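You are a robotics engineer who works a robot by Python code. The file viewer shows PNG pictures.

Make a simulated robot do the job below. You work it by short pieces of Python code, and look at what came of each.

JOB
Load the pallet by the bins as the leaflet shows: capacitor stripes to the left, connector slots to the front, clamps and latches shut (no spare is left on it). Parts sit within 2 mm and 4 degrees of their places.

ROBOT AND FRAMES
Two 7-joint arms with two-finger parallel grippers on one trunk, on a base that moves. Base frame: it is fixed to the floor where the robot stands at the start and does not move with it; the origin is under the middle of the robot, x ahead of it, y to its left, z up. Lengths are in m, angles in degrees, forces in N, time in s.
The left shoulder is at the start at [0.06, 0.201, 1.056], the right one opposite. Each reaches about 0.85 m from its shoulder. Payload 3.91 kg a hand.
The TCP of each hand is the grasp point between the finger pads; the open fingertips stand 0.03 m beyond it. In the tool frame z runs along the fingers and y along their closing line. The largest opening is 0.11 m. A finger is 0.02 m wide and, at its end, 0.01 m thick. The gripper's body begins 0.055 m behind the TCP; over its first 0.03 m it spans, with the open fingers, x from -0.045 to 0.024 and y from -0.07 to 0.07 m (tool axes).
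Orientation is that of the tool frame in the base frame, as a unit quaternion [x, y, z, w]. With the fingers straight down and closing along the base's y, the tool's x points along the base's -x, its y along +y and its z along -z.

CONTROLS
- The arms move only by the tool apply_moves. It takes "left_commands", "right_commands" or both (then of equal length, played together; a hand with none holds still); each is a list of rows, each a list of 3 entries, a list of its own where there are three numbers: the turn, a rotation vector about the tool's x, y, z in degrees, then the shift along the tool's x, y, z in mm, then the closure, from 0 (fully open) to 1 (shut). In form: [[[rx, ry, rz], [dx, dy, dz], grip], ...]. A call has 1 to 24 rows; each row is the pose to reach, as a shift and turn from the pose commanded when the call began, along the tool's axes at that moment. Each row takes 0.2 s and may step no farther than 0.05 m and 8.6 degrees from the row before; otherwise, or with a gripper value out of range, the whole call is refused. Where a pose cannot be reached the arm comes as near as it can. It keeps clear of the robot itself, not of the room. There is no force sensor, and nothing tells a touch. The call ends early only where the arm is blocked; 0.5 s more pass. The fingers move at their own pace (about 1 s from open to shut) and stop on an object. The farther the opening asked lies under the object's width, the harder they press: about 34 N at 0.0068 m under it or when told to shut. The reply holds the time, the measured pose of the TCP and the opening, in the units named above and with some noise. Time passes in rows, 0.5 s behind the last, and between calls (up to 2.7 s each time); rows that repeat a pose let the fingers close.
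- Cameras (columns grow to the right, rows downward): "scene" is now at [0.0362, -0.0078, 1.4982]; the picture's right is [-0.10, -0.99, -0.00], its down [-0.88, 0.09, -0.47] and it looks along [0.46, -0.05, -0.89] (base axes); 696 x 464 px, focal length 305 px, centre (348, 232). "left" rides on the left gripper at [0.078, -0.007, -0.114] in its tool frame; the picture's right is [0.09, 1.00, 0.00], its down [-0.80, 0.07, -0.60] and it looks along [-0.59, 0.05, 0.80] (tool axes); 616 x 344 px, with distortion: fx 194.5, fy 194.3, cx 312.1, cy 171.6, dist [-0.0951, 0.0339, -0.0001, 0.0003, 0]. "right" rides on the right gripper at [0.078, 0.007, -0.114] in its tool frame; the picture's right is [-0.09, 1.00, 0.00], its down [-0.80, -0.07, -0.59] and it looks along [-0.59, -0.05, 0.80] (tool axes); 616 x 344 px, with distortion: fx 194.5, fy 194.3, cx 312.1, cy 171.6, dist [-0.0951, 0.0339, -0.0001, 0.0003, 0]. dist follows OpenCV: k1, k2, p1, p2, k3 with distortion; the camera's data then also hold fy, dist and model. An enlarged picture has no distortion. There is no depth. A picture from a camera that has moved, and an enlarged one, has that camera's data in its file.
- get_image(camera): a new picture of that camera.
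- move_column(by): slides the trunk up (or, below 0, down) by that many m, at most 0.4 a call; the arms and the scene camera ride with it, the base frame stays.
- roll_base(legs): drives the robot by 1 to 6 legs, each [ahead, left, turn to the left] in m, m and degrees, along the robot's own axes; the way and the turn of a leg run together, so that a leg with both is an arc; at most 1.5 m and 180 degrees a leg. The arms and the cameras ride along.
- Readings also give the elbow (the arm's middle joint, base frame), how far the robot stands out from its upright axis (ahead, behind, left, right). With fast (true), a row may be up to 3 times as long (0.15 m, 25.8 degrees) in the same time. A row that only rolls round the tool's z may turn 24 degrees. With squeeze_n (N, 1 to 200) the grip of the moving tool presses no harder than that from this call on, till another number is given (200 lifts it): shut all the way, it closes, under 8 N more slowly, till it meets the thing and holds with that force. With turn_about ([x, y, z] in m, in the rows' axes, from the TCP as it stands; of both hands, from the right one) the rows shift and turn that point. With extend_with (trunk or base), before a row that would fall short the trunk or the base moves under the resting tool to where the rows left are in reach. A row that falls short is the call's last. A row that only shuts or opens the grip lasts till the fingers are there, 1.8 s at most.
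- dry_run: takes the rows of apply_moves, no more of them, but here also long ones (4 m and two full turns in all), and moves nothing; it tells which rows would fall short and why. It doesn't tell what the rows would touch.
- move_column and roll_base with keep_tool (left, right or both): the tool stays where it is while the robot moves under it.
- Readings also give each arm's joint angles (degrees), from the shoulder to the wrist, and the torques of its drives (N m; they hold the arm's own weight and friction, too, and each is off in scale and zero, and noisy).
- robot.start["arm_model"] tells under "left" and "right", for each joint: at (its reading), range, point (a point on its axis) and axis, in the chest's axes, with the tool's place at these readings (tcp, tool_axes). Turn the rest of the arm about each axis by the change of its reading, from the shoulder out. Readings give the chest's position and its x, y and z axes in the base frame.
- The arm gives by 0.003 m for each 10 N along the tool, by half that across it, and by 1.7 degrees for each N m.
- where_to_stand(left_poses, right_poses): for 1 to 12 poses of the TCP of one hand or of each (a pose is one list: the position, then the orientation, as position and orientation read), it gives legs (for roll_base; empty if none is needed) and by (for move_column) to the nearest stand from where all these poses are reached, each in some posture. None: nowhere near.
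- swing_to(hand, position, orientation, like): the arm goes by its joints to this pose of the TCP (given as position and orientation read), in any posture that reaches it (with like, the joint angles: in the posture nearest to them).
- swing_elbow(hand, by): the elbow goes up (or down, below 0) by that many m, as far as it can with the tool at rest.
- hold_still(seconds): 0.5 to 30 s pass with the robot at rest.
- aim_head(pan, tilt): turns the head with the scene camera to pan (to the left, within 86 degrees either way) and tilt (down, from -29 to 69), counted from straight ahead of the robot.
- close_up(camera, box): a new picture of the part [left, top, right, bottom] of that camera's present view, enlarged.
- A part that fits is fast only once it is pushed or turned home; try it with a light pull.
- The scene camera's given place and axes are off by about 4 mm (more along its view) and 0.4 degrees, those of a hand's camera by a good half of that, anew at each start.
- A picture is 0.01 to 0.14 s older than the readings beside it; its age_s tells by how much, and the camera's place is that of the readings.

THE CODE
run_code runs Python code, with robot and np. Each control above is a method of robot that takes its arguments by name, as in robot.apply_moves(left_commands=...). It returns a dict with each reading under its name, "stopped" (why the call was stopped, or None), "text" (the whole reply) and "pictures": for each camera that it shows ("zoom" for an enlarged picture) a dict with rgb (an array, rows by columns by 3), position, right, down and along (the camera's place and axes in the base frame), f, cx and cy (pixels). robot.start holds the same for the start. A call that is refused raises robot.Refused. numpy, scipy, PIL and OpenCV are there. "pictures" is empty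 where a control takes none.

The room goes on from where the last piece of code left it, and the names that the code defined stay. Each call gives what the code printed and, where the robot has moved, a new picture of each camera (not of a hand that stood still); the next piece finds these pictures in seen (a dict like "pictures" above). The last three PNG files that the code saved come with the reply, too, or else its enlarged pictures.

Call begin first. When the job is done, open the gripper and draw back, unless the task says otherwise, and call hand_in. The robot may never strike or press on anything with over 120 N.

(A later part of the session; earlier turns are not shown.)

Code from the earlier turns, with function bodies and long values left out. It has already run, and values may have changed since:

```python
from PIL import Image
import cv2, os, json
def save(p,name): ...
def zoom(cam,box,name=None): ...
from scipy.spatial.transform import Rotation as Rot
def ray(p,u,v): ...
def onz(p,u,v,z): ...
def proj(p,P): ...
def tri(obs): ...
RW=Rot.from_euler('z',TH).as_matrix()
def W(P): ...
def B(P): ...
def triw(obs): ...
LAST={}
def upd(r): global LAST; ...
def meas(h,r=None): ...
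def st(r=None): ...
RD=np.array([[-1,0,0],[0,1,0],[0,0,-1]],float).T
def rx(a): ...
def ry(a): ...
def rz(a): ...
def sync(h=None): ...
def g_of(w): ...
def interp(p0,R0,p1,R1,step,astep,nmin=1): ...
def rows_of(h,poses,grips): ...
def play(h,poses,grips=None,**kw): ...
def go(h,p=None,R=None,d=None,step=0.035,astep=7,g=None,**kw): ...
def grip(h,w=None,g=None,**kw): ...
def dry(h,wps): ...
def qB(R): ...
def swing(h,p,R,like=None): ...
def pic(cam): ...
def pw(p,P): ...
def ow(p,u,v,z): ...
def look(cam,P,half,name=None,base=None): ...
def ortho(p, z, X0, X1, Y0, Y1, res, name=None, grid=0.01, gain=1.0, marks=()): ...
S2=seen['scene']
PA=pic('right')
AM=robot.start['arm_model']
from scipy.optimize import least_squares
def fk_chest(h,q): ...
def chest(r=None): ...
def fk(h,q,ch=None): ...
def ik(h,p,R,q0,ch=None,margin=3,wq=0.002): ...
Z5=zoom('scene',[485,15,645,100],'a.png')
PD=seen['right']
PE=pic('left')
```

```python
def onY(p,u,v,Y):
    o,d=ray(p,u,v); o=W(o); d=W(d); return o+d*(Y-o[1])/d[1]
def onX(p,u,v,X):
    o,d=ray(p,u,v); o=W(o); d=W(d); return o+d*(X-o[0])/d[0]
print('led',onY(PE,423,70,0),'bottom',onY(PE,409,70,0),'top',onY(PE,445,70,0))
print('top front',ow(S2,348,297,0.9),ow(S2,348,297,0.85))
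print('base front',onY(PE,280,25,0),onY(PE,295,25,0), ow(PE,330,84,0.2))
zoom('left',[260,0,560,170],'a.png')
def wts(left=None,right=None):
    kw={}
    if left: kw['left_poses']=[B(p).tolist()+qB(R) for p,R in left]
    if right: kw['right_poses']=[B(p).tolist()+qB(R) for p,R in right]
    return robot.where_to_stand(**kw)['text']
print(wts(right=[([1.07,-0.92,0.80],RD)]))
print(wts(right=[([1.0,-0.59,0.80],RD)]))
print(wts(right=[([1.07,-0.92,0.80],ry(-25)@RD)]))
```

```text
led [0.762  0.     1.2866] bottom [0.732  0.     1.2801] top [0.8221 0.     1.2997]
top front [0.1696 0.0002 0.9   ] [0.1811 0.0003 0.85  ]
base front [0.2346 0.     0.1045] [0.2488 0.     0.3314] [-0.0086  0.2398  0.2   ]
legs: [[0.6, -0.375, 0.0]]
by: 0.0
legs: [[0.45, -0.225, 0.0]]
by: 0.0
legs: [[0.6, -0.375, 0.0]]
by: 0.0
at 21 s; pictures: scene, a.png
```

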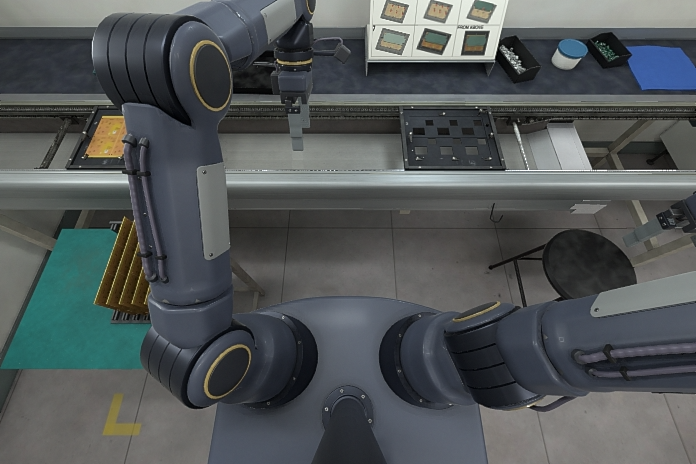

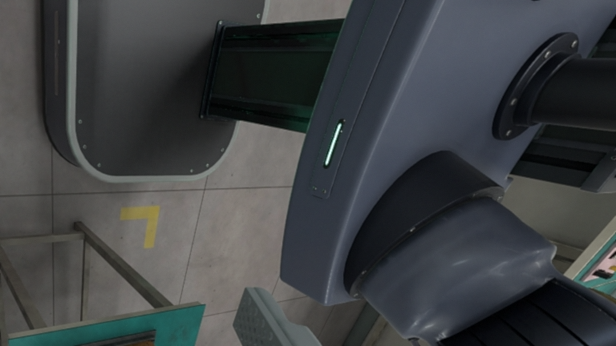

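```python
ZE=zoom('left',[260,0,560,170])
print(onX(ZE,335,143,0.17),onX(ZE,305,143,0.17),onX(ZE,370,143,0.17))
r=upd(robot.move_column(by=0.085)); sync(); st()
print(dry('left',[([0.40,0.1,0.95],ry(35)@rz(90)@RD)]))
```

```text
[0.17   0.0559 0.8499] [0.17   0.0613 0.8151] [0.17   0.0505 0.8848]
left p [0.4991 0.0998 1.1141] x [-0.001 -1.    -0.005] y [-0.906 -0.001  0.424] z [-0.424  0.005 -0.906] w 0.1098 q [-25.3, 49.3, -18.4, 62.3, 0.0, 98.7, 103.8] elb [0.29 0.18 1.38]
right p [ 0.2487 -0.548   1.1238] x [-1.    -0.01   0.006] y [-0.01   1.    -0.001] z [-0.006 -0.001 -1.   ] w 0.1101 q [66.0, 2.0, 12.1, 95.6, -13.4, 66.7, -50.6] elb [ 0.07 -0.33  1.45]
base [0.0011 0.001 ] 0.2 chest z 1.1411 out [0.642, 0.287, 0.293, 0.619] stopped None t 22.4
every row is in reach
at 22 s; pictures: scene, right, left, 053_zoom.png
```

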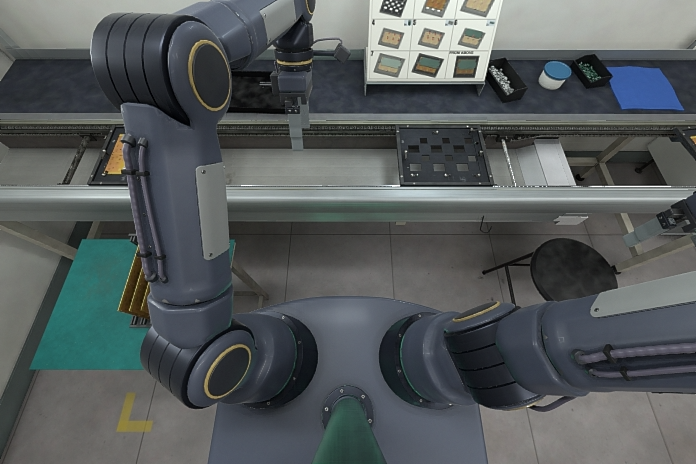

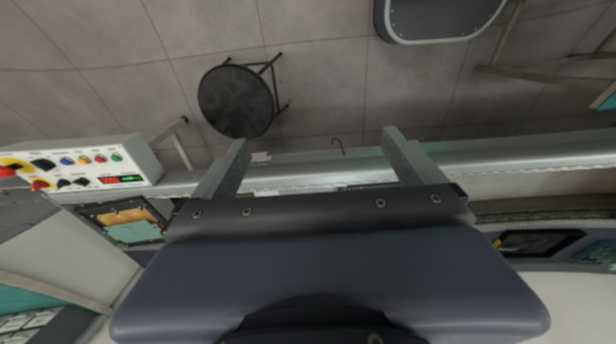

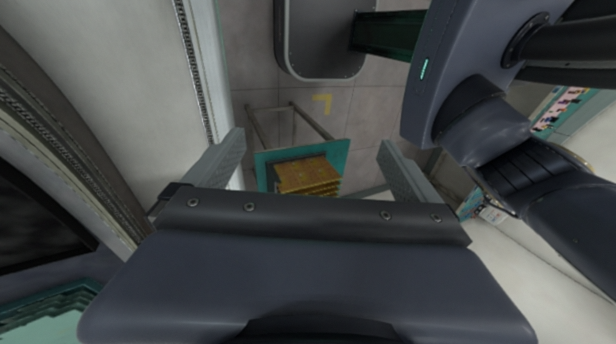

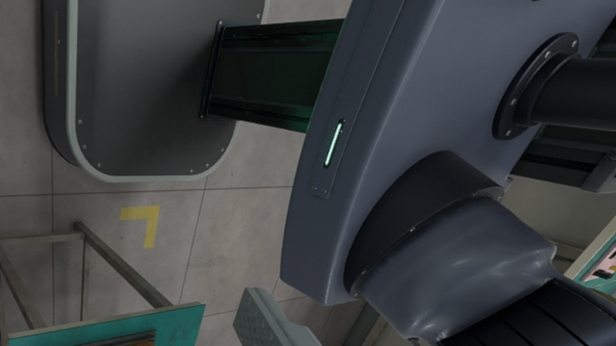

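```python
PF=pic('left')
go('left',[0.42,0.1,0.90],ry(35)@rz(90)@RD); st()
PG=pic('left'); 
ZG=zoom('left',[300,0,616,180],'a.png')
```

```text
left p [0.4206 0.0974 0.9028] x [-0.001 -1.     0.004] y [-0.821  0.003  0.571] z [-0.571 -0.003 -0.821] w 0.1098 q [-19.6, 64.2, -17.0, 82.0, 3.2, 72.8, 100.8] elb [0.34 0.16 1.31]
right p [ 0.2486 -0.549   1.1241] x [-1.    -0.01   0.006] y [-0.01   1.    -0.001] z [-0.006 -0.001 -1.   ] w 0.1101 q [66.0, 2.0, 12.1, 95.6, -13.4, 66.8, -50.7] elb [ 0.06 -0.33  1.45]
base [0.0011 0.001 ] 0.2 chest z 1.1411 out [0.594, 0.287, 0.29, 0.619] stopped None t 24.9
at 25 s; pictures: scene, left, a.png
```

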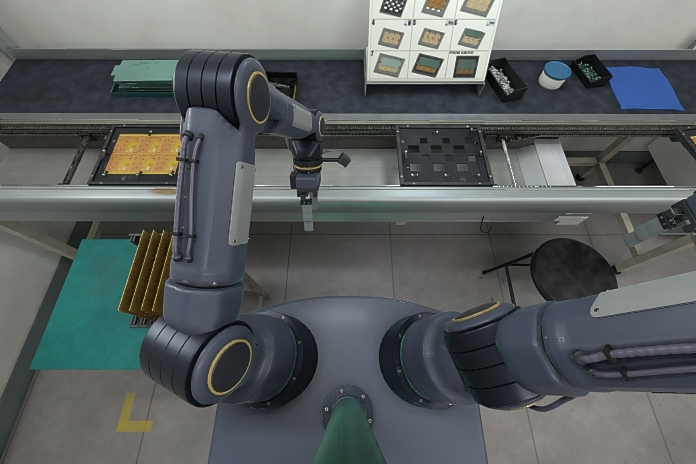

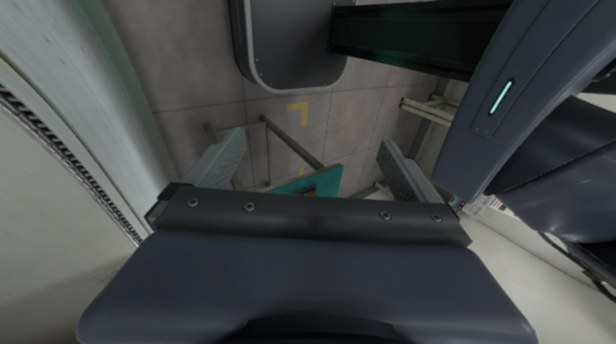

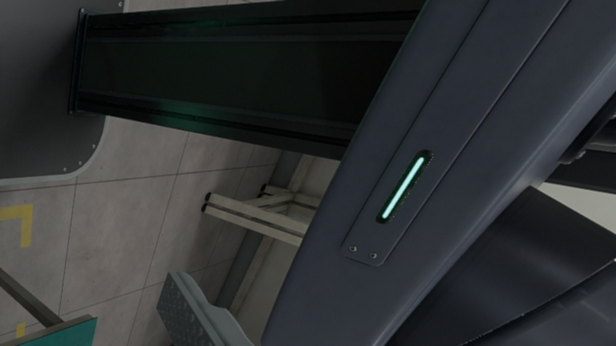

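```python
ZE2=dict(ZE); ZE2['position']=ZE['position']+np.array([0,0,0.085])
print('led',triw([(ZE2,335,143),(ZG,403,187)]))
L,_=triw([(ZE2,335,143),(ZG,403,187)])
print('bottom',onX(ZG,330,187,L[0]), onX(ZE2,305,143,L[0]))
print('col foot',triw([(ZE,200,118),(ZG,70,112)]))
print('rail',triw([(PF,203,45),(PG,20,110)]))
ZC=zoom('scene',[100,50,200,110],'a.png')
ZP=zoom('scene',[90,120,190,190],'b.png')
ZRk=zoom('scene',[100,220,200,335],'c.png')
```

```text
led (array([0.1705, 0.0561, 0.9353]), [0.0002, 0.0002])
bottom [0.1705 0.0657 0.8985] [0.1705 0.0612 0.9006]
col foot (array([-0.1166,  0.0865,  0.2476]), [0.0016, 0.0016])
rail (array([0.5553, 0.0556, 0.8362]), [0.0065, 0.0065])
at 25 s; pictures: a.png, b.png, c.png
```

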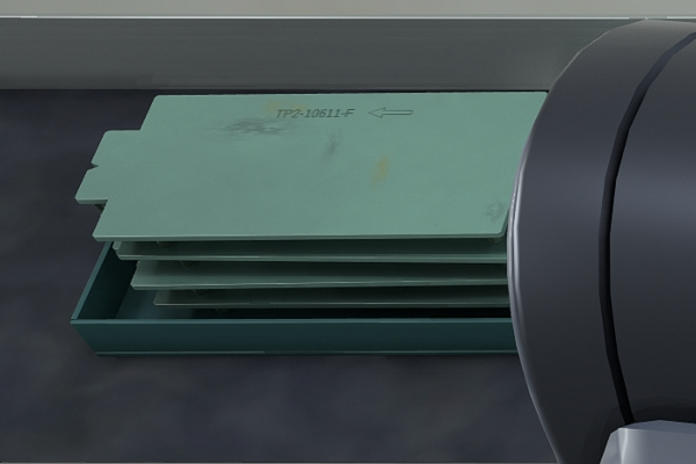

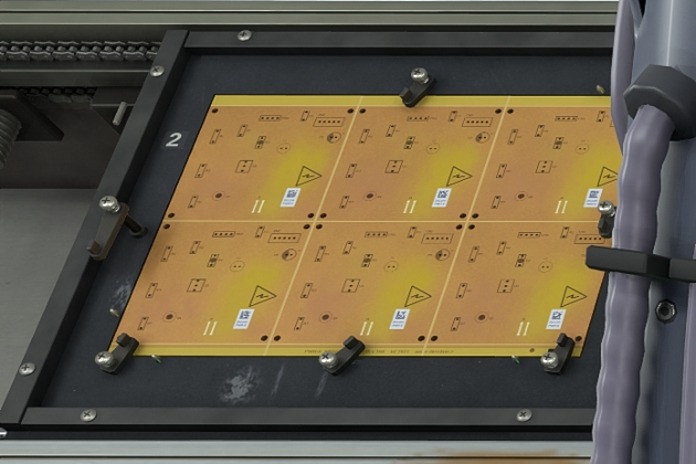

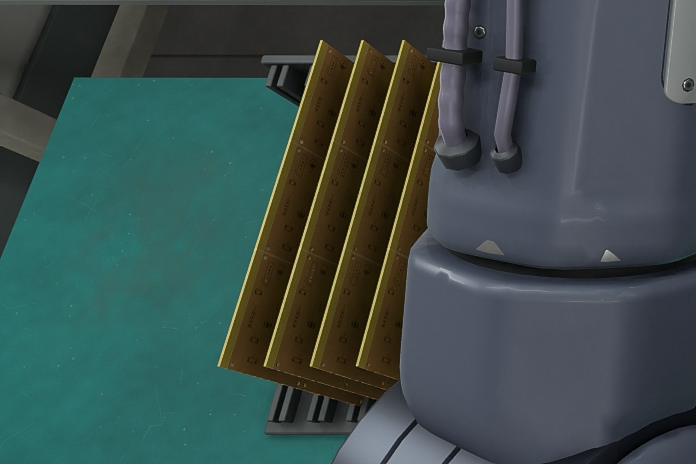

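```python
go('left',[0.45,0.15,1.05],rz(90)@RD)
go('left',[0.42,0.35,1.05],RD)
def basepose():
    b=LAST['robot x, y, heading']; return np.r_[W([b[0],b[1],0])[:2],b[2]+23.4]
def drive(X,Y,hd=0.0,**kw):
    b=basepose(); d=rz(-b[2])@np.array([X-b[0],Y-b[1],0]); dh=hd-b[2]
    legs=[[float(d[0]),float(d[1]),0.0]]
    if abs(dh)>0.4: legs.append([0,0,float(dh)])
    r=upd(robot.roll_base(legs=legs,**kw)); sync(); print('base',basepose(),r['stopped']); return r
drive(0.30,0.08); st()
go('left',[0.70,0.62,0.98],RD); st()
```

```text
base [ 0.2967  0.0787 -0.2   ] None
left p [0.7176 0.4282 1.0505] x [-1.     0.004 -0.003] y [ 0.004  1.    -0.005] z [ 0.003 -0.005 -1.   ] w 0.1098 q [4.3, 18.6, -14.1, 102.9, -17.8, 54.0, -7.7] elb [0.47 0.4  1.44]
right p [ 0.5429 -0.4699  1.1246] x [-1.    -0.004  0.01 ] y [-0.004  1.    -0.   ] z [-0.01 -0.   -1.  ] w 0.1101 q [65.9, 2.2, 12.1, 95.4, -13.5, 66.9, -50.5] elb [ 0.36 -0.25  1.45]
base [0.2967 0.0787] -0.2 chest z 1.1406 out [0.467, 0.287, 0.421, 0.619] stopped None t 31.8
left p [0.6981 0.6217 0.979 ] x [-1.     0.004  0.   ] y [0.004 1.    0.   ] z [ 0.  0. -1.] w 0.1098 q [31.7, 31.6, -15.1, 84.1, -8.3, 51.4, -39.4] elb [0.51 0.46 1.38]
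right p [ 0.5417 -0.469   1.125 ] x [-1.    -0.004  0.008] y [-0.004  1.     0.   ] z [-0.008  0.    -1.   ] w 0.1101 q [65.9, 2.1, 12.1, 95.4, -13.5, 66.9, -50.6] elb [ 0.36 -0.25  1.45]
base [0.2966 0.0786] -0.2 chest z 1.1409 out [0.457, 0.287, 0.612, 0.619] stopped None t 34.0
at 34 s; pictures: scene, right, left
```

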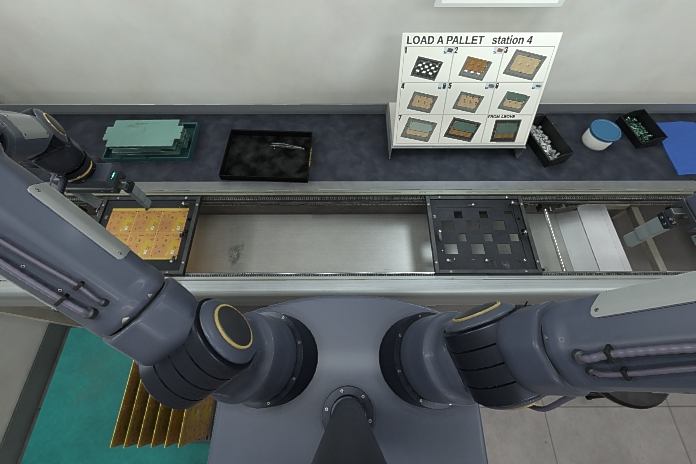

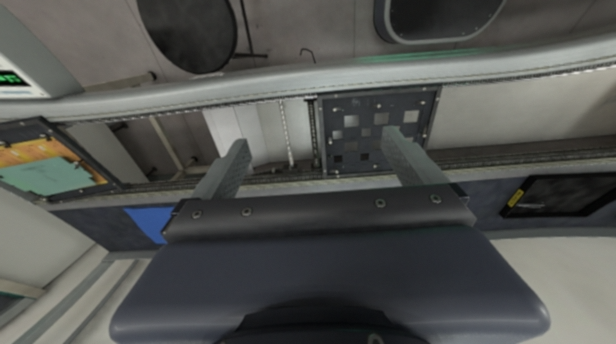

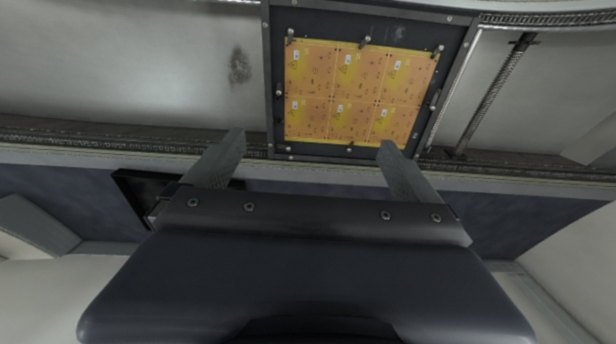

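```python
go('left',[0.70,0.69,0.96],RD)
E1=look('left',[0.71,0.69,0.76],0.15)
ortho(E1,0.7585,0.57,0.85,0.52,0.86,0.0004,'a.png',grid=0.02)
E1s=zoom('scene',[100,195,210,280])
ZCov=zoom('scene',[92,110,208,170],'b.png')
zoom('scene',[395,85,540,145],'c.png')
```

```text
at 35 s; pictures: scene, left, a.png, b.png, c.png
```

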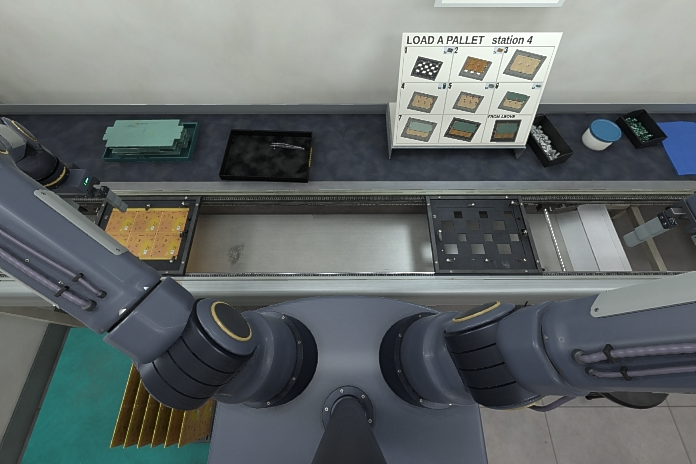

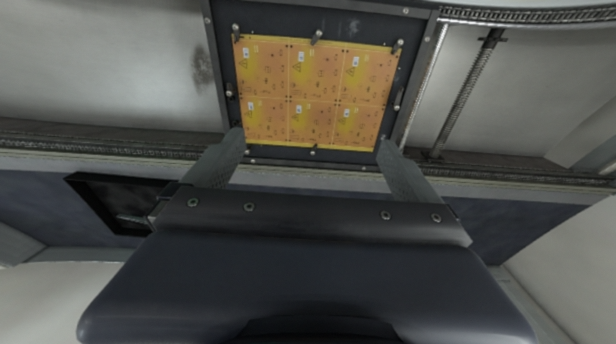

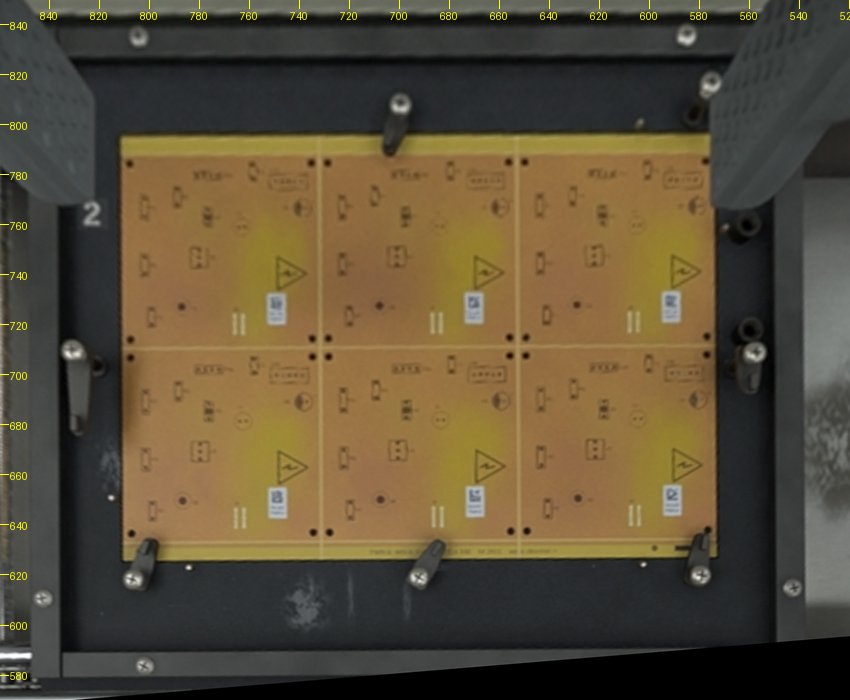

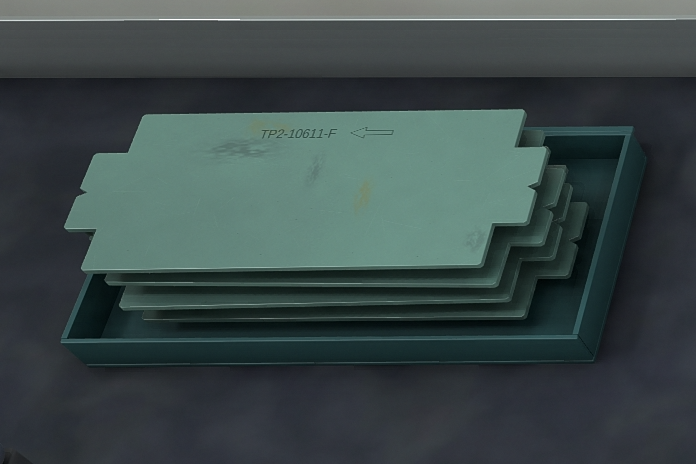

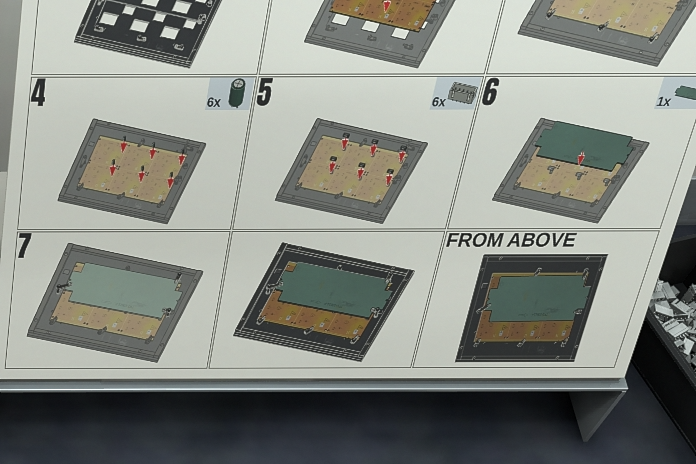

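```python
go('left',[0.77,0.62,0.86],RD); st()
E2=look('left',[0.77,0.59,0.7585],0.04)
ortho(E2,0.7585,0.73,0.825,0.545,0.64,0.00012,'a.png',grid=0.01)
E3=look('left',[0.70,0.58,0.7585],0.03)
ortho(E3,0.7585,0.665,0.73,0.54,0.62,0.0001,'b.png',grid=0.01)
go('left',[0.67,0.62,0.86],RD)
E4=look('left',[0.625,0.595,0.7585],0.03)
ortho(E4,0.7585,0.59,0.66,0.545,0.63,0.0001,'c.png',grid=0.01)
```

```text
left p [0.7707 0.6213 0.8579] x [-1.     0.004  0.   ] y [0.004 1.    0.002] z [-0.     0.002 -1.   ] w 0.1098 q [32.7, 53.5, -13.9, 67.7, -5.7, 46.5, -36.4] elb [0.59 0.49 1.28]
right p [ 0.5418 -0.4689  1.125 ] x [-1.    -0.004  0.008] y [-0.004  1.     0.   ] z [-0.008  0.    -1.   ] w 0.1101 q [66.0, 2.1, 12.0, 95.4, -13.4, 66.8, -50.7] elb [ 0.36 -0.25  1.45]
base [0.2966 0.0786] -0.2 chest z 1.141 out [0.53, 0.287, 0.613, 0.619] stopped None t 36.6
at 38 s; pictures: scene, left, a.png, b.png, c.png
```

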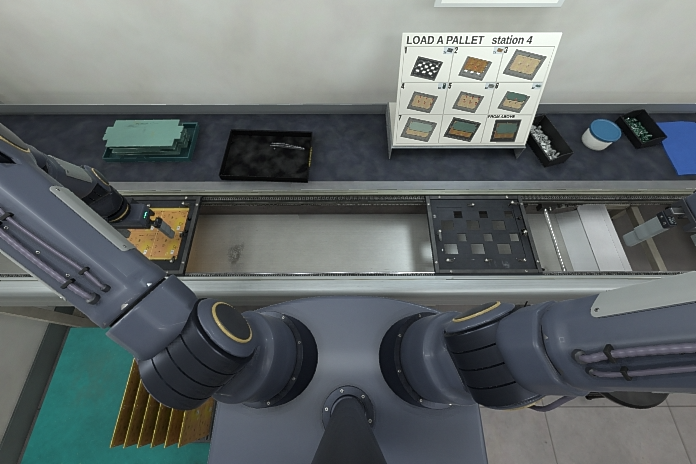

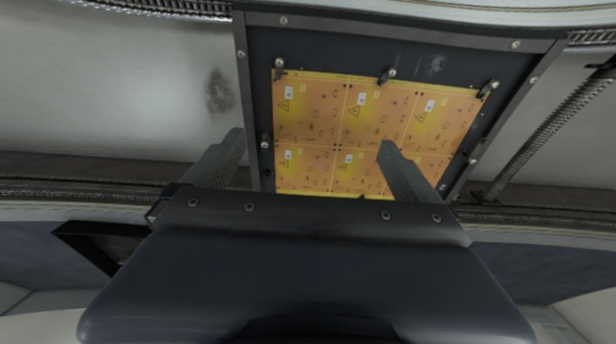

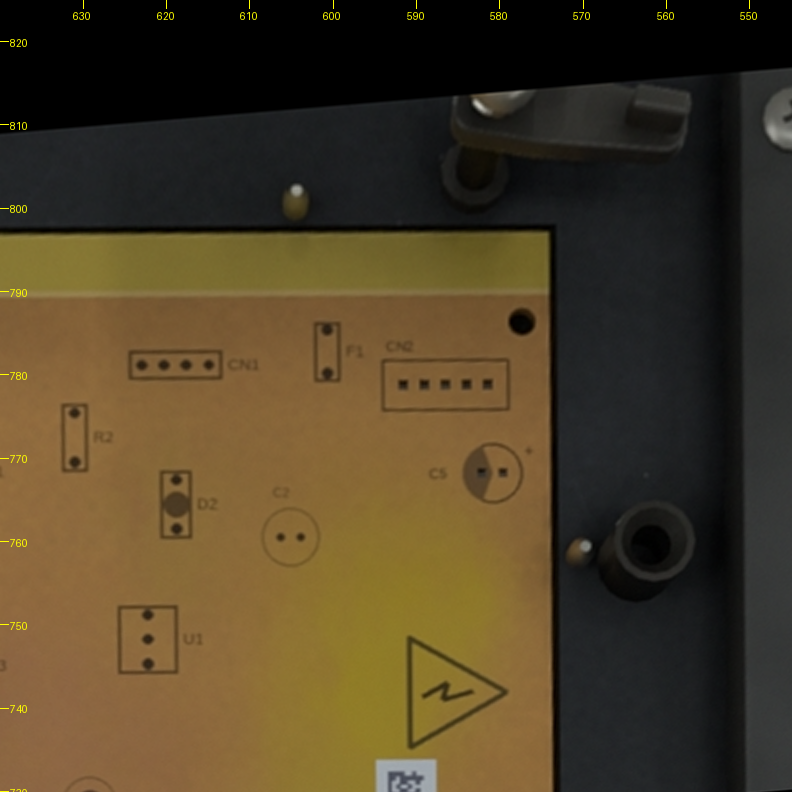

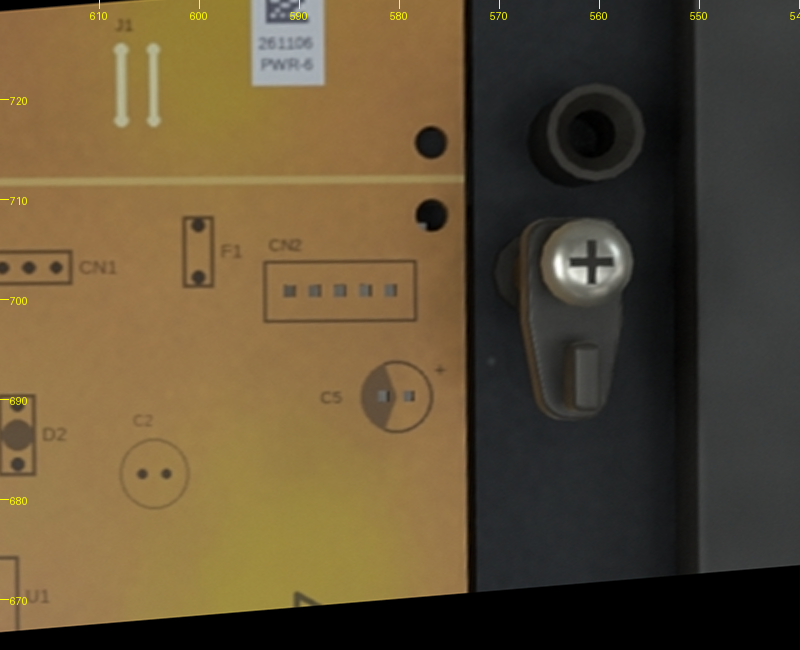

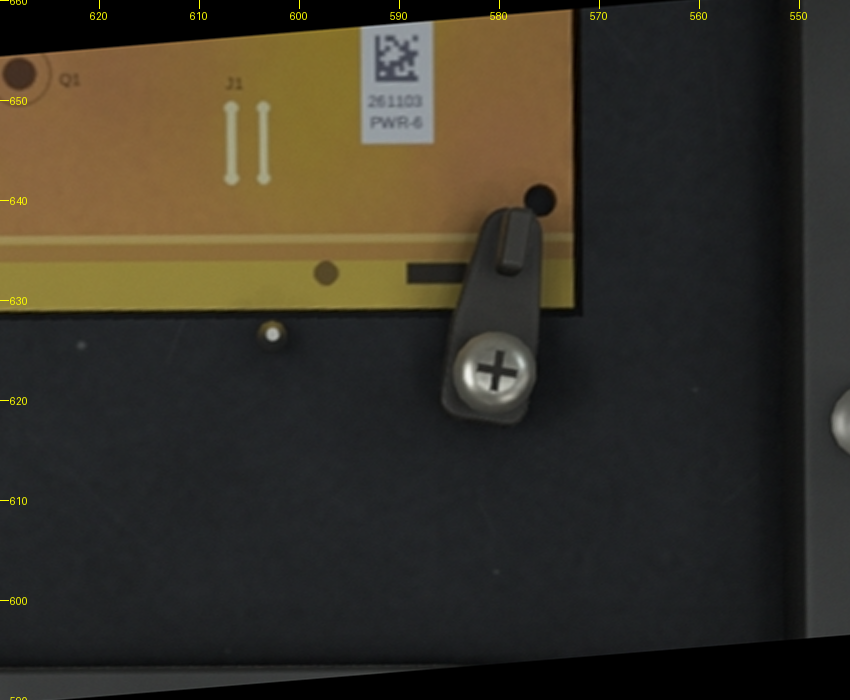

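```python
go('left',[0.75,0.62,0.92],RD)
go('left',[0.84,0.66,0.92],ry(-35)@RD); st()
C1=pic('left')
print(ow(ZCov,300,200,0.82))
```

```text
left p [0.8408 0.6593 0.9189] x [-0.819 -0.001 -0.574] y [-0.001  1.    -0.   ] z [ 0.574  0.    -0.819] w 0.1098 q [52.9, 47.7, 12.6, 71.4, 10.1, 24.2, -61.4] elb [0.51 0.55 1.29]
right p [ 0.5422 -0.4702  1.1247] x [-1.    -0.004  0.006] y [-0.004  1.    -0.001] z [-0.006 -0.001 -1.   ] w 0.1101 q [65.9, 2.2, 12.1, 95.4, -13.5, 66.9, -50.5] elb [ 0.36 -0.25  1.45]
base [0.2966 0.0786] -0.2 chest z 1.141 out [0.569, 0.287, 0.652, 0.618] stopped None t 40.0
[1.0299 0.7454 0.82  ]
at 40 s; pictures: scene, left
```

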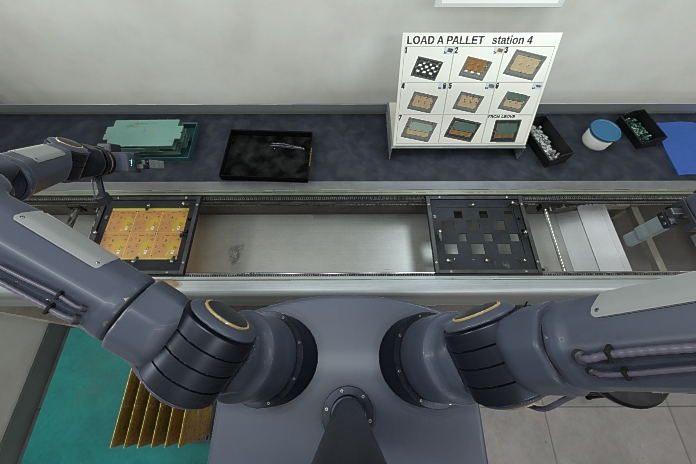

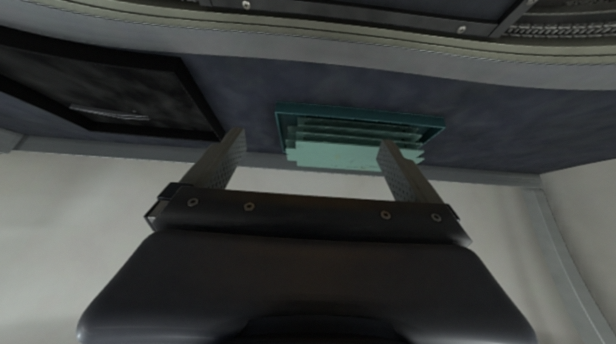

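```python
def zoomr(cam,box,name=None):
    p=zoom(cam,box)
    if name: Image.fromarray(p['rgb'][::-1,::-1]).save(name)
    return p
C1z=zoomr('left',[265,90,455,185],'a.png')
go('left',[0.86,0.70,0.865],ry(-55)@RD); st()
C2=pic('left')
print(pw(C2,[[1.0,0.74,0.8]]))
```

```text
left p [0.861  0.6995 0.8646] x [-0.574 -0.    -0.819] y [ 0.     1.    -0.001] z [ 0.819 -0.001 -0.574] w 0.1098 q [73.2, 68.5, 44.1, 61.4, 12.6, 17.4, -90.3] elb [0.45 0.61 1.15]
right p [ 0.5426 -0.4703  1.1244] x [-1.    -0.004  0.006] y [-0.004  1.    -0.001] z [-0.006 -0.001 -1.   ] w 0.1101 q [65.8, 2.2, 12.1, 95.4, -13.5, 66.8, -50.4] elb [ 0.36 -0.25  1.45]
base [0.2966 0.0786] -0.2 chest z 1.1409 out [0.594, 0.287, 0.692, 0.618] stopped None t 41.3
[338.2087 122.8887]
at 41 s; pictures: scene, left, a.png
```

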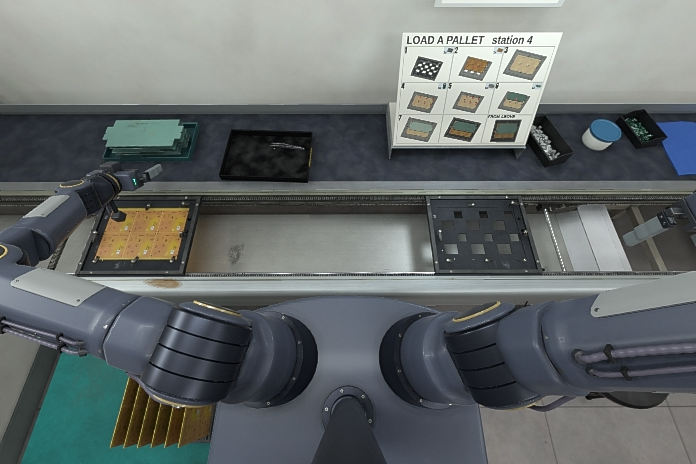

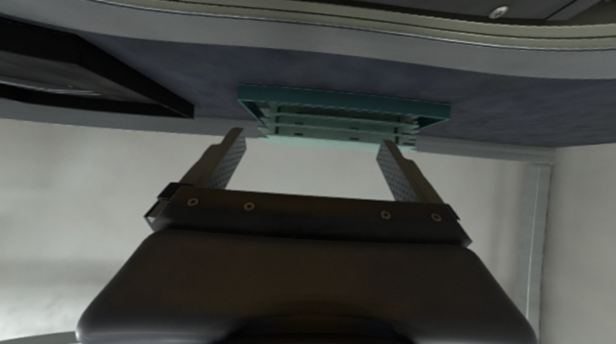

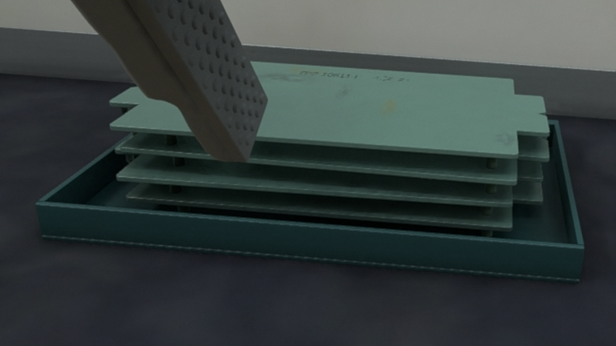

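```python
C2a=zoomr('left',[230,100,335,160],'a.png')
C2b=zoomr('left',[325,100,430,160],'b.png')
go('left',[0.88,0.72,0.835],ry(-55)@RD); st()
C3=pic('left')
C3a=zoomr('left',[215,110,420,200],'c.png')
```

```text
left p [0.8801 0.721  0.8346] x [-0.572  0.    -0.82 ] y [ 0.001  1.    -0.   ] z [ 0.82  -0.001 -0.572] w 0.1098 q [68.7, 75.3, 42.4, 47.7, 11.5, 23.3, -90.2] elb [0.48 0.6  1.12]
right p [ 0.542  -0.4702  1.1247] x [-1.    -0.004  0.006] y [-0.004  1.    -0.001] z [-0.006 -0.001 -1.   ] w 0.1101 q [65.9, 2.2, 12.1, 95.4, -13.5, 66.8, -50.5] elb [ 0.36 -0.25  1.45]
base [0.2966 0.0786] -0.2 chest z 1.1409 out [0.613, 0.287, 0.712, 0.618] stopped None t 42.2
at 42 s; pictures: scene, left, a.png, b.png, c.png
```

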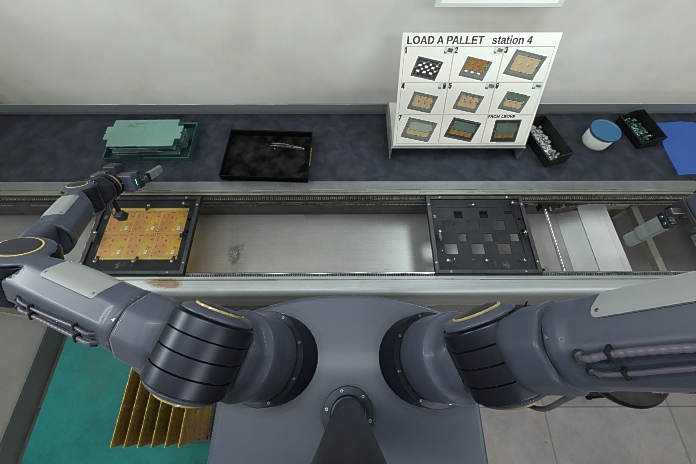

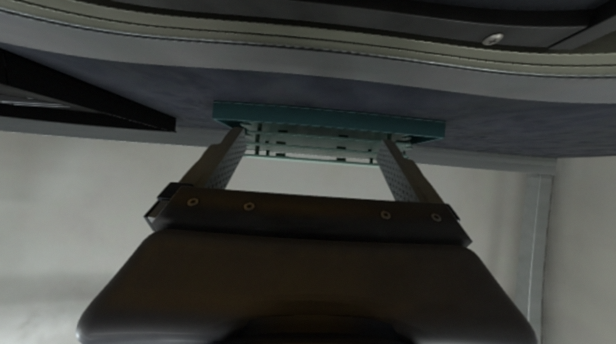

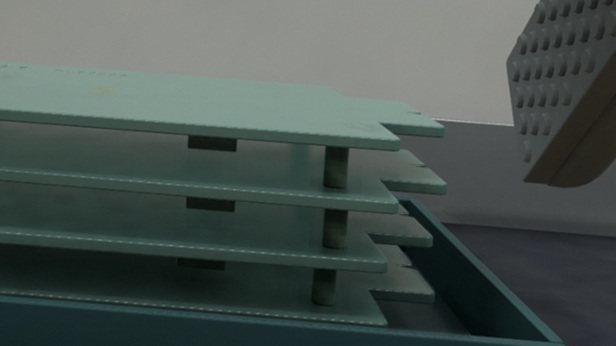

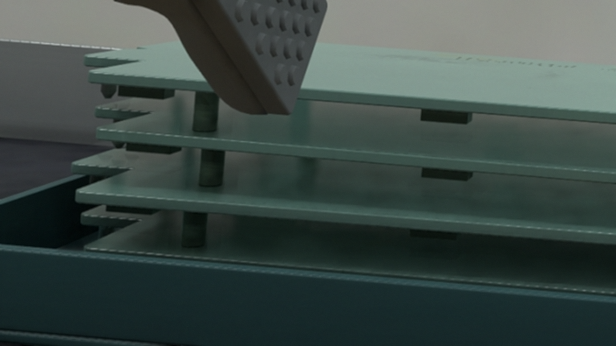

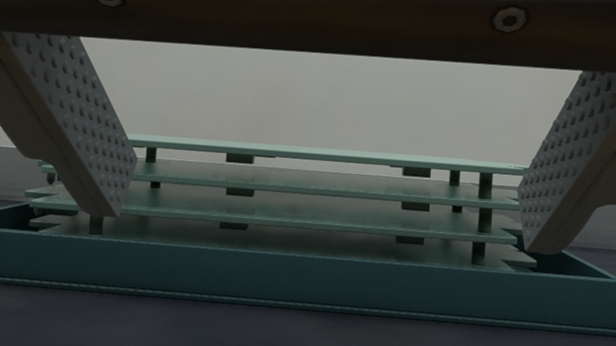

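```python
def fl(p,u,v): 
    H,Wd=p['rgb'].shape[:2]; return (p,Wd-1-u,H-1-v)
print(triw([(ZCov,82,270),fl(C1z,110,124)]))
print(triw([(ZCov,480,265),fl(C1z,518,151)]))
print(triw([(ZCov,526,110),fl(C1z,513,79)]))
print(triw([(ZCov,480,265),fl(C1z,518,151),fl(C2a,399,141)]))
print('tray',triw([(ZCov,62,341),fl(C1z,38,204)]),triw([(ZCov,583,336),fl(C1z,583,246)]), triw([(ZCov,595,361),fl(C1z,579,279)]))
go('left',[0.80,0.62,0.93],ry(-40)@RD)
ortho(ZCov,0.829,0.93,1.15,0.55,0.90,0.0004,'a.png',grid=0.02)
go('left',[0.70,0.45,1.0],RD)
```

```text
(array([0.9713, 0.8386, 0.8332]), [0.0039, 0.0039])
(array([0.9838, 0.6372, 0.8271]), [0.0044, 0.0044])
(array([1.0931, 0.6395, 0.8257]), [0.0043, 0.0043])
(array([0.9852, 0.6386, 0.8266]), [0.0054, 0.0036, 0.0022])
tray (array([0.9556, 0.8709, 0.795 ]), [0.0034, 0.0034]) (array([0.9742, 0.6014, 0.7814]), [0.004, 0.004]) (array([0.9709, 0.6021, 0.7639]), [0.0039, 0.0039])
at 45 s; pictures: scene, left, a.png
```

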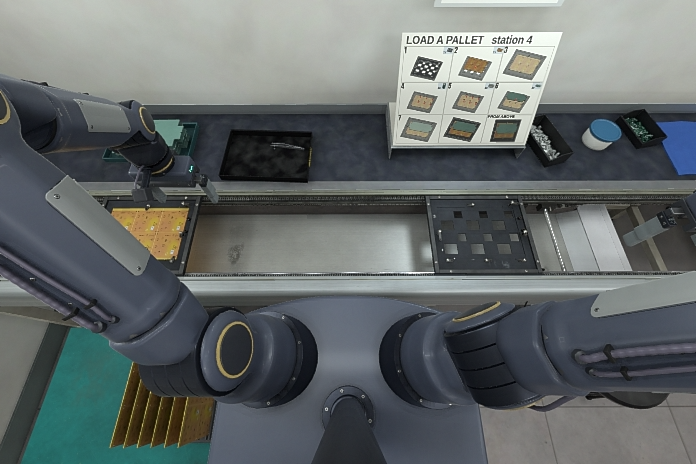

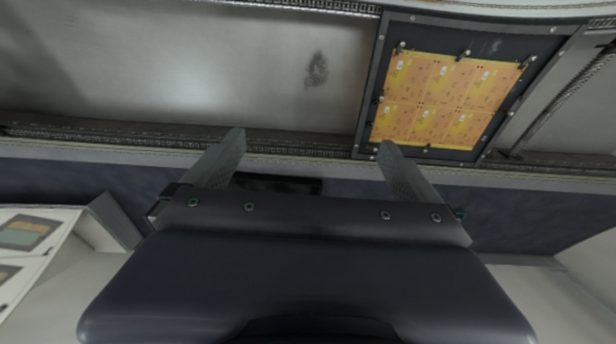

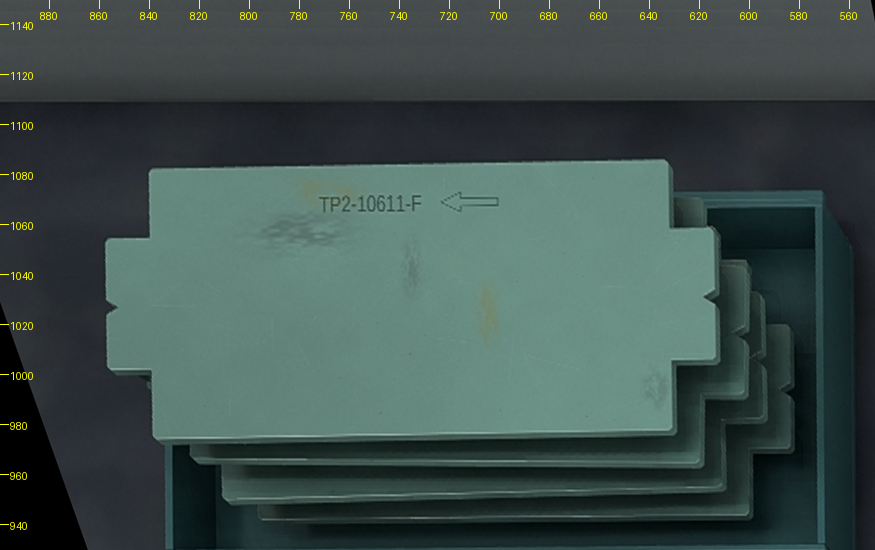

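```python
SA=seen['scene']
go('left',[0.65,0.35,1.08],RD)
go('right',[0.62,-0.35,1.12],RD)
drive(0.36,-0.25)
upd(robot.aim_head(pan=0,tilt=50))
SB=pic('scene')
ZLf=zoom('scene',[270,60,480,250],'a.png')
```

```text
base [ 0.3574 -0.246   0.1   ] None
at 52 s; pictures: scene, right, left, a.png
```

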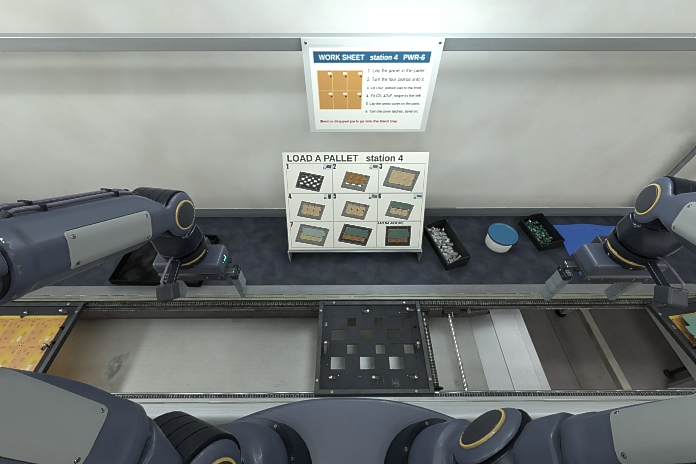

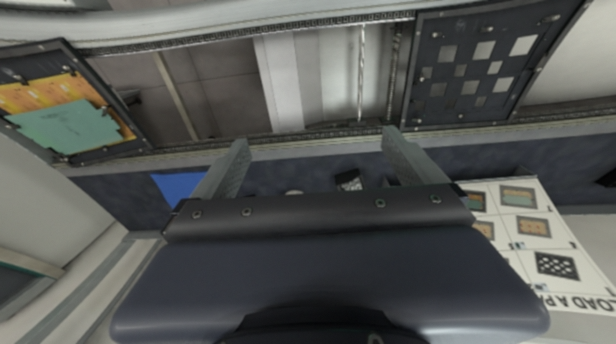

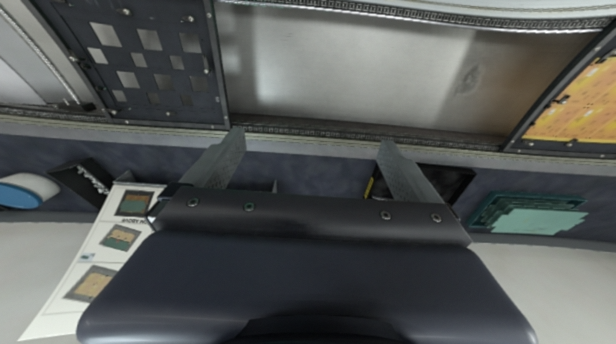

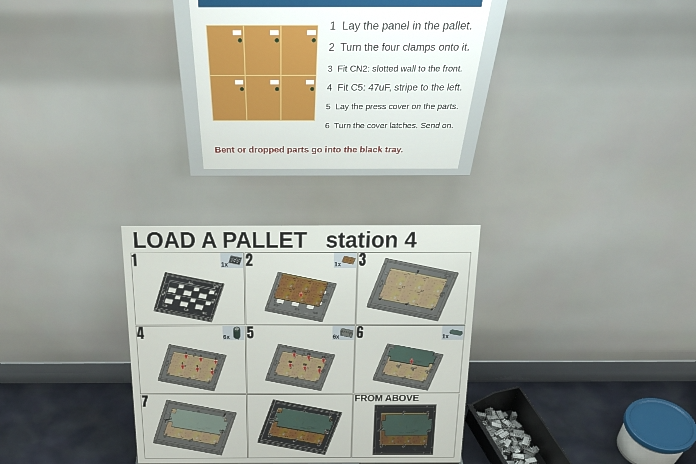

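```python
for a,b in [((403,33),(282.5,152.5)),((562,33),(429,152)),((391,146),(288,250)),((526,147),(422,250))]:
    print(triw([(SA,*a),(SB,*b)]))
print(dry('left',[([0.85,-0.22,1.08],ry(-35)@RD)]))
```

```text
(array([ 1.1354, -0.0643,  1.0802]), [0.0019, 0.0019])
(array([ 1.1387, -0.481 ,  1.0783]), [0.0023, 0.0023])
(array([ 0.989 , -0.0579,  0.815 ]), [0.0014, 0.0014])
(array([ 0.9832, -0.485 ,  0.8189]), [0.003, 0.003])
every row is in reach
at 52 s; pictures: scene
```

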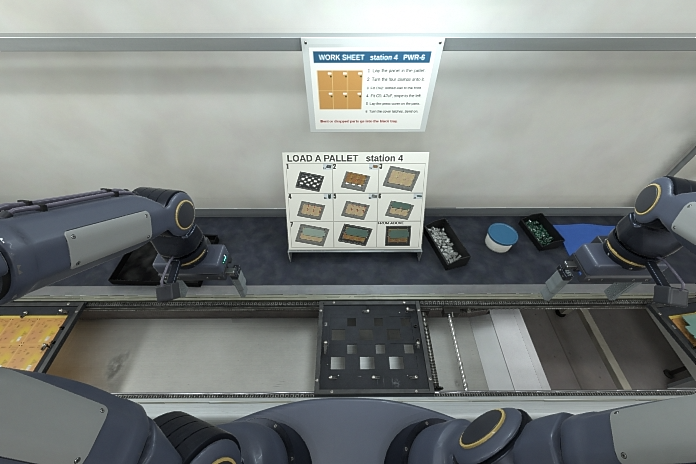

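```python
go('left',[0.80,-0.15,1.10],ry(-35)@RD)
go('left',[0.93,-0.25,1.0],ry(-35)@RD); st()
def leaf(s,Y): return np.array([0.986+0.151*s,Y,0.817+0.262*s])
def leafpic(cam,s0,s1,Y0,Y1,res=0.00016):
    p=pic(cam); pts=pw(p,[leaf(s,Y) for s in (s0,s1) for Y in (Y0,Y1)])
    z=zoom(cam,[*np.maximum(pts.min(0),0),*np.minimum(pts.max(0),[616,344])])
    ss=np.linspace(s1,s0,int((s1-s0)*0.302/res)); YY=np.linspace(Y1,Y0,int((Y1-Y0)/res))
    G=np.array([[leaf(s,0)] for s in ss])+np.array([[0,y,0] for y in YY])[None]
    uv=pw(z,G.reshape(-1,3)).reshape(len(ss),len(YY),2).astype(np.float32)
    return cv2.remap(z['rgb'],uv[...,0],uv[...,1],cv2.INTER_CUBIC)
a=leafpic('left',0.0,0.32,-0.21,-0.065); b=leafpic('left',0.0,0.32,-0.345,-0.2)
go('left',[0.93,-0.37,1.0])
c=leafpic('left',0.0,0.32,-0.48,-0.335)
save(a,'a.png');save(b,'b.png');save(c,'c.png')
```

```text
left p [ 0.9272 -0.2499  1.0014] x [-0.818 -0.    -0.576] y [-0.002  1.     0.002] z [ 0.576  0.003 -0.818] w 0.1098 q [-39.2, 52.0, -17.1, 95.0, -61.4, 22.3, 80.5] elb [ 0.62 -0.13  1.39]
right p [ 0.6829 -0.6769  1.1202] x [-1.    -0.001 -0.   ] y [-0.001  1.    -0.002] z [ 0.    -0.002 -1.   ] w 0.1101 q [52.0, 0.7, 22.7, 105.5, -19.6, 64.9, -22.7] elb [ 0.42 -0.57  1.46]
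base [ 0.3574 -0.2459] 0.1 chest z 1.1411 out [0.594, 0.287, 0.297, 0.5] stopped None t 56.5
at 58 s; pictures: scene, left, a.png, b.png, c.png
```

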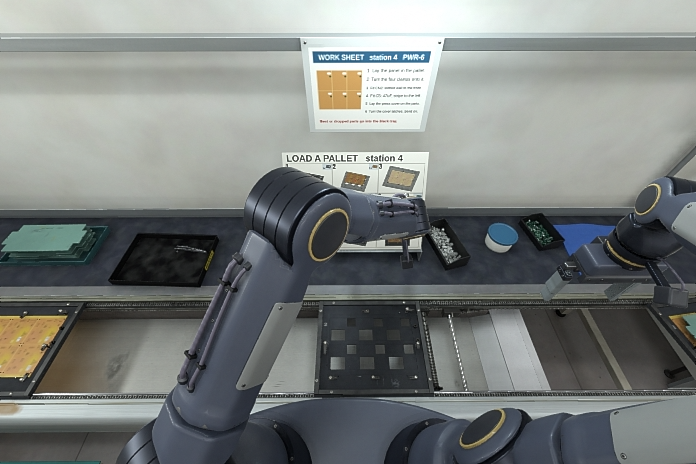

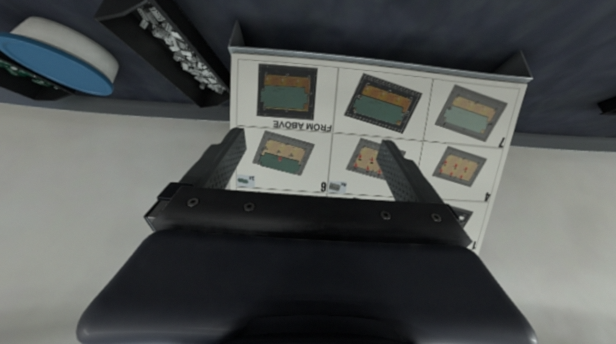

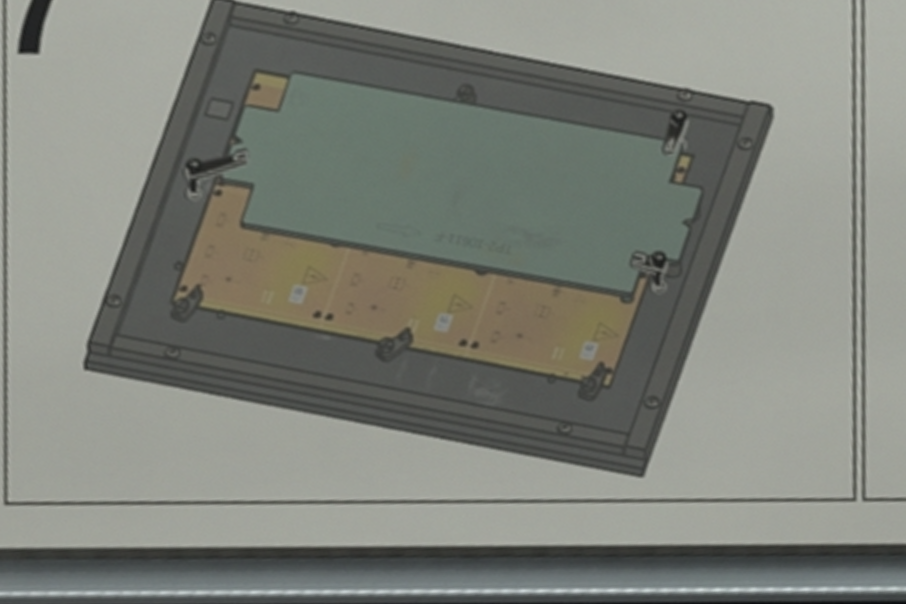

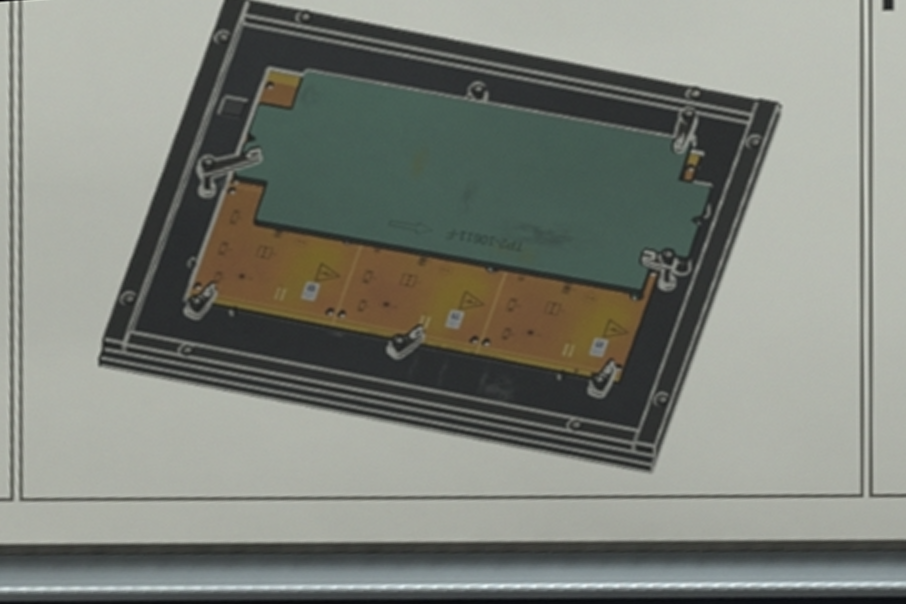

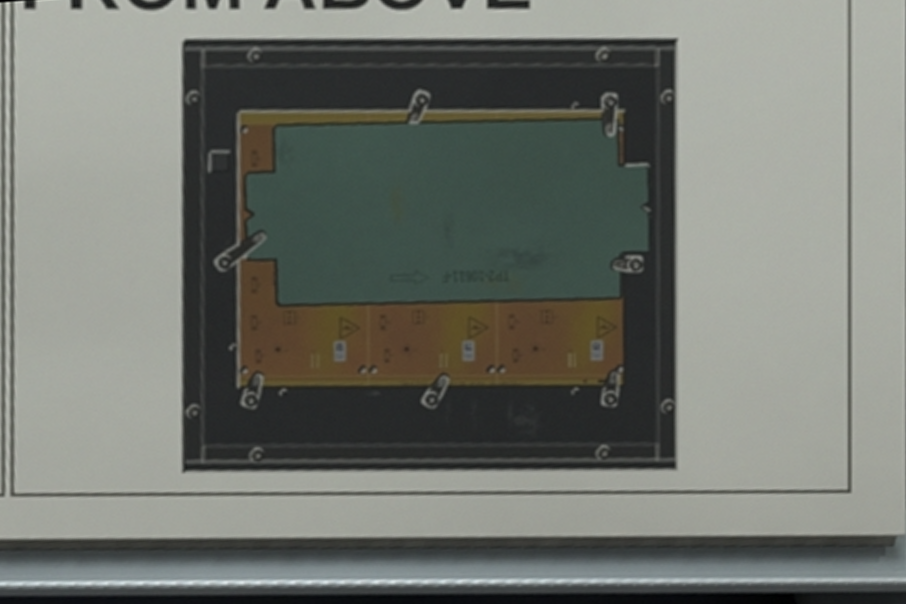

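```python
def leafpt(s,Y): return np.array([0.93+0.151*(s-0.16),Y,1.0+0.262*(s-0.16)])
go('left',leafpt(0.42,-0.27)); a=leafpic('left',0.32,0.62,-0.345,-0.2)
go('left',leafpt(0.42,-0.14)); b=leafpic('left',0.32,0.62,-0.21,-0.065)
go('left',leafpt(0.70,-0.38)); c=leafpic('left',0.6,0.9,-0.48,-0.335)
save(b,'a.png');save(a,'b.png');save(c,'c.png')
```

```text
at 63 s; pictures: scene, left, a.png, b.png, c.png
```

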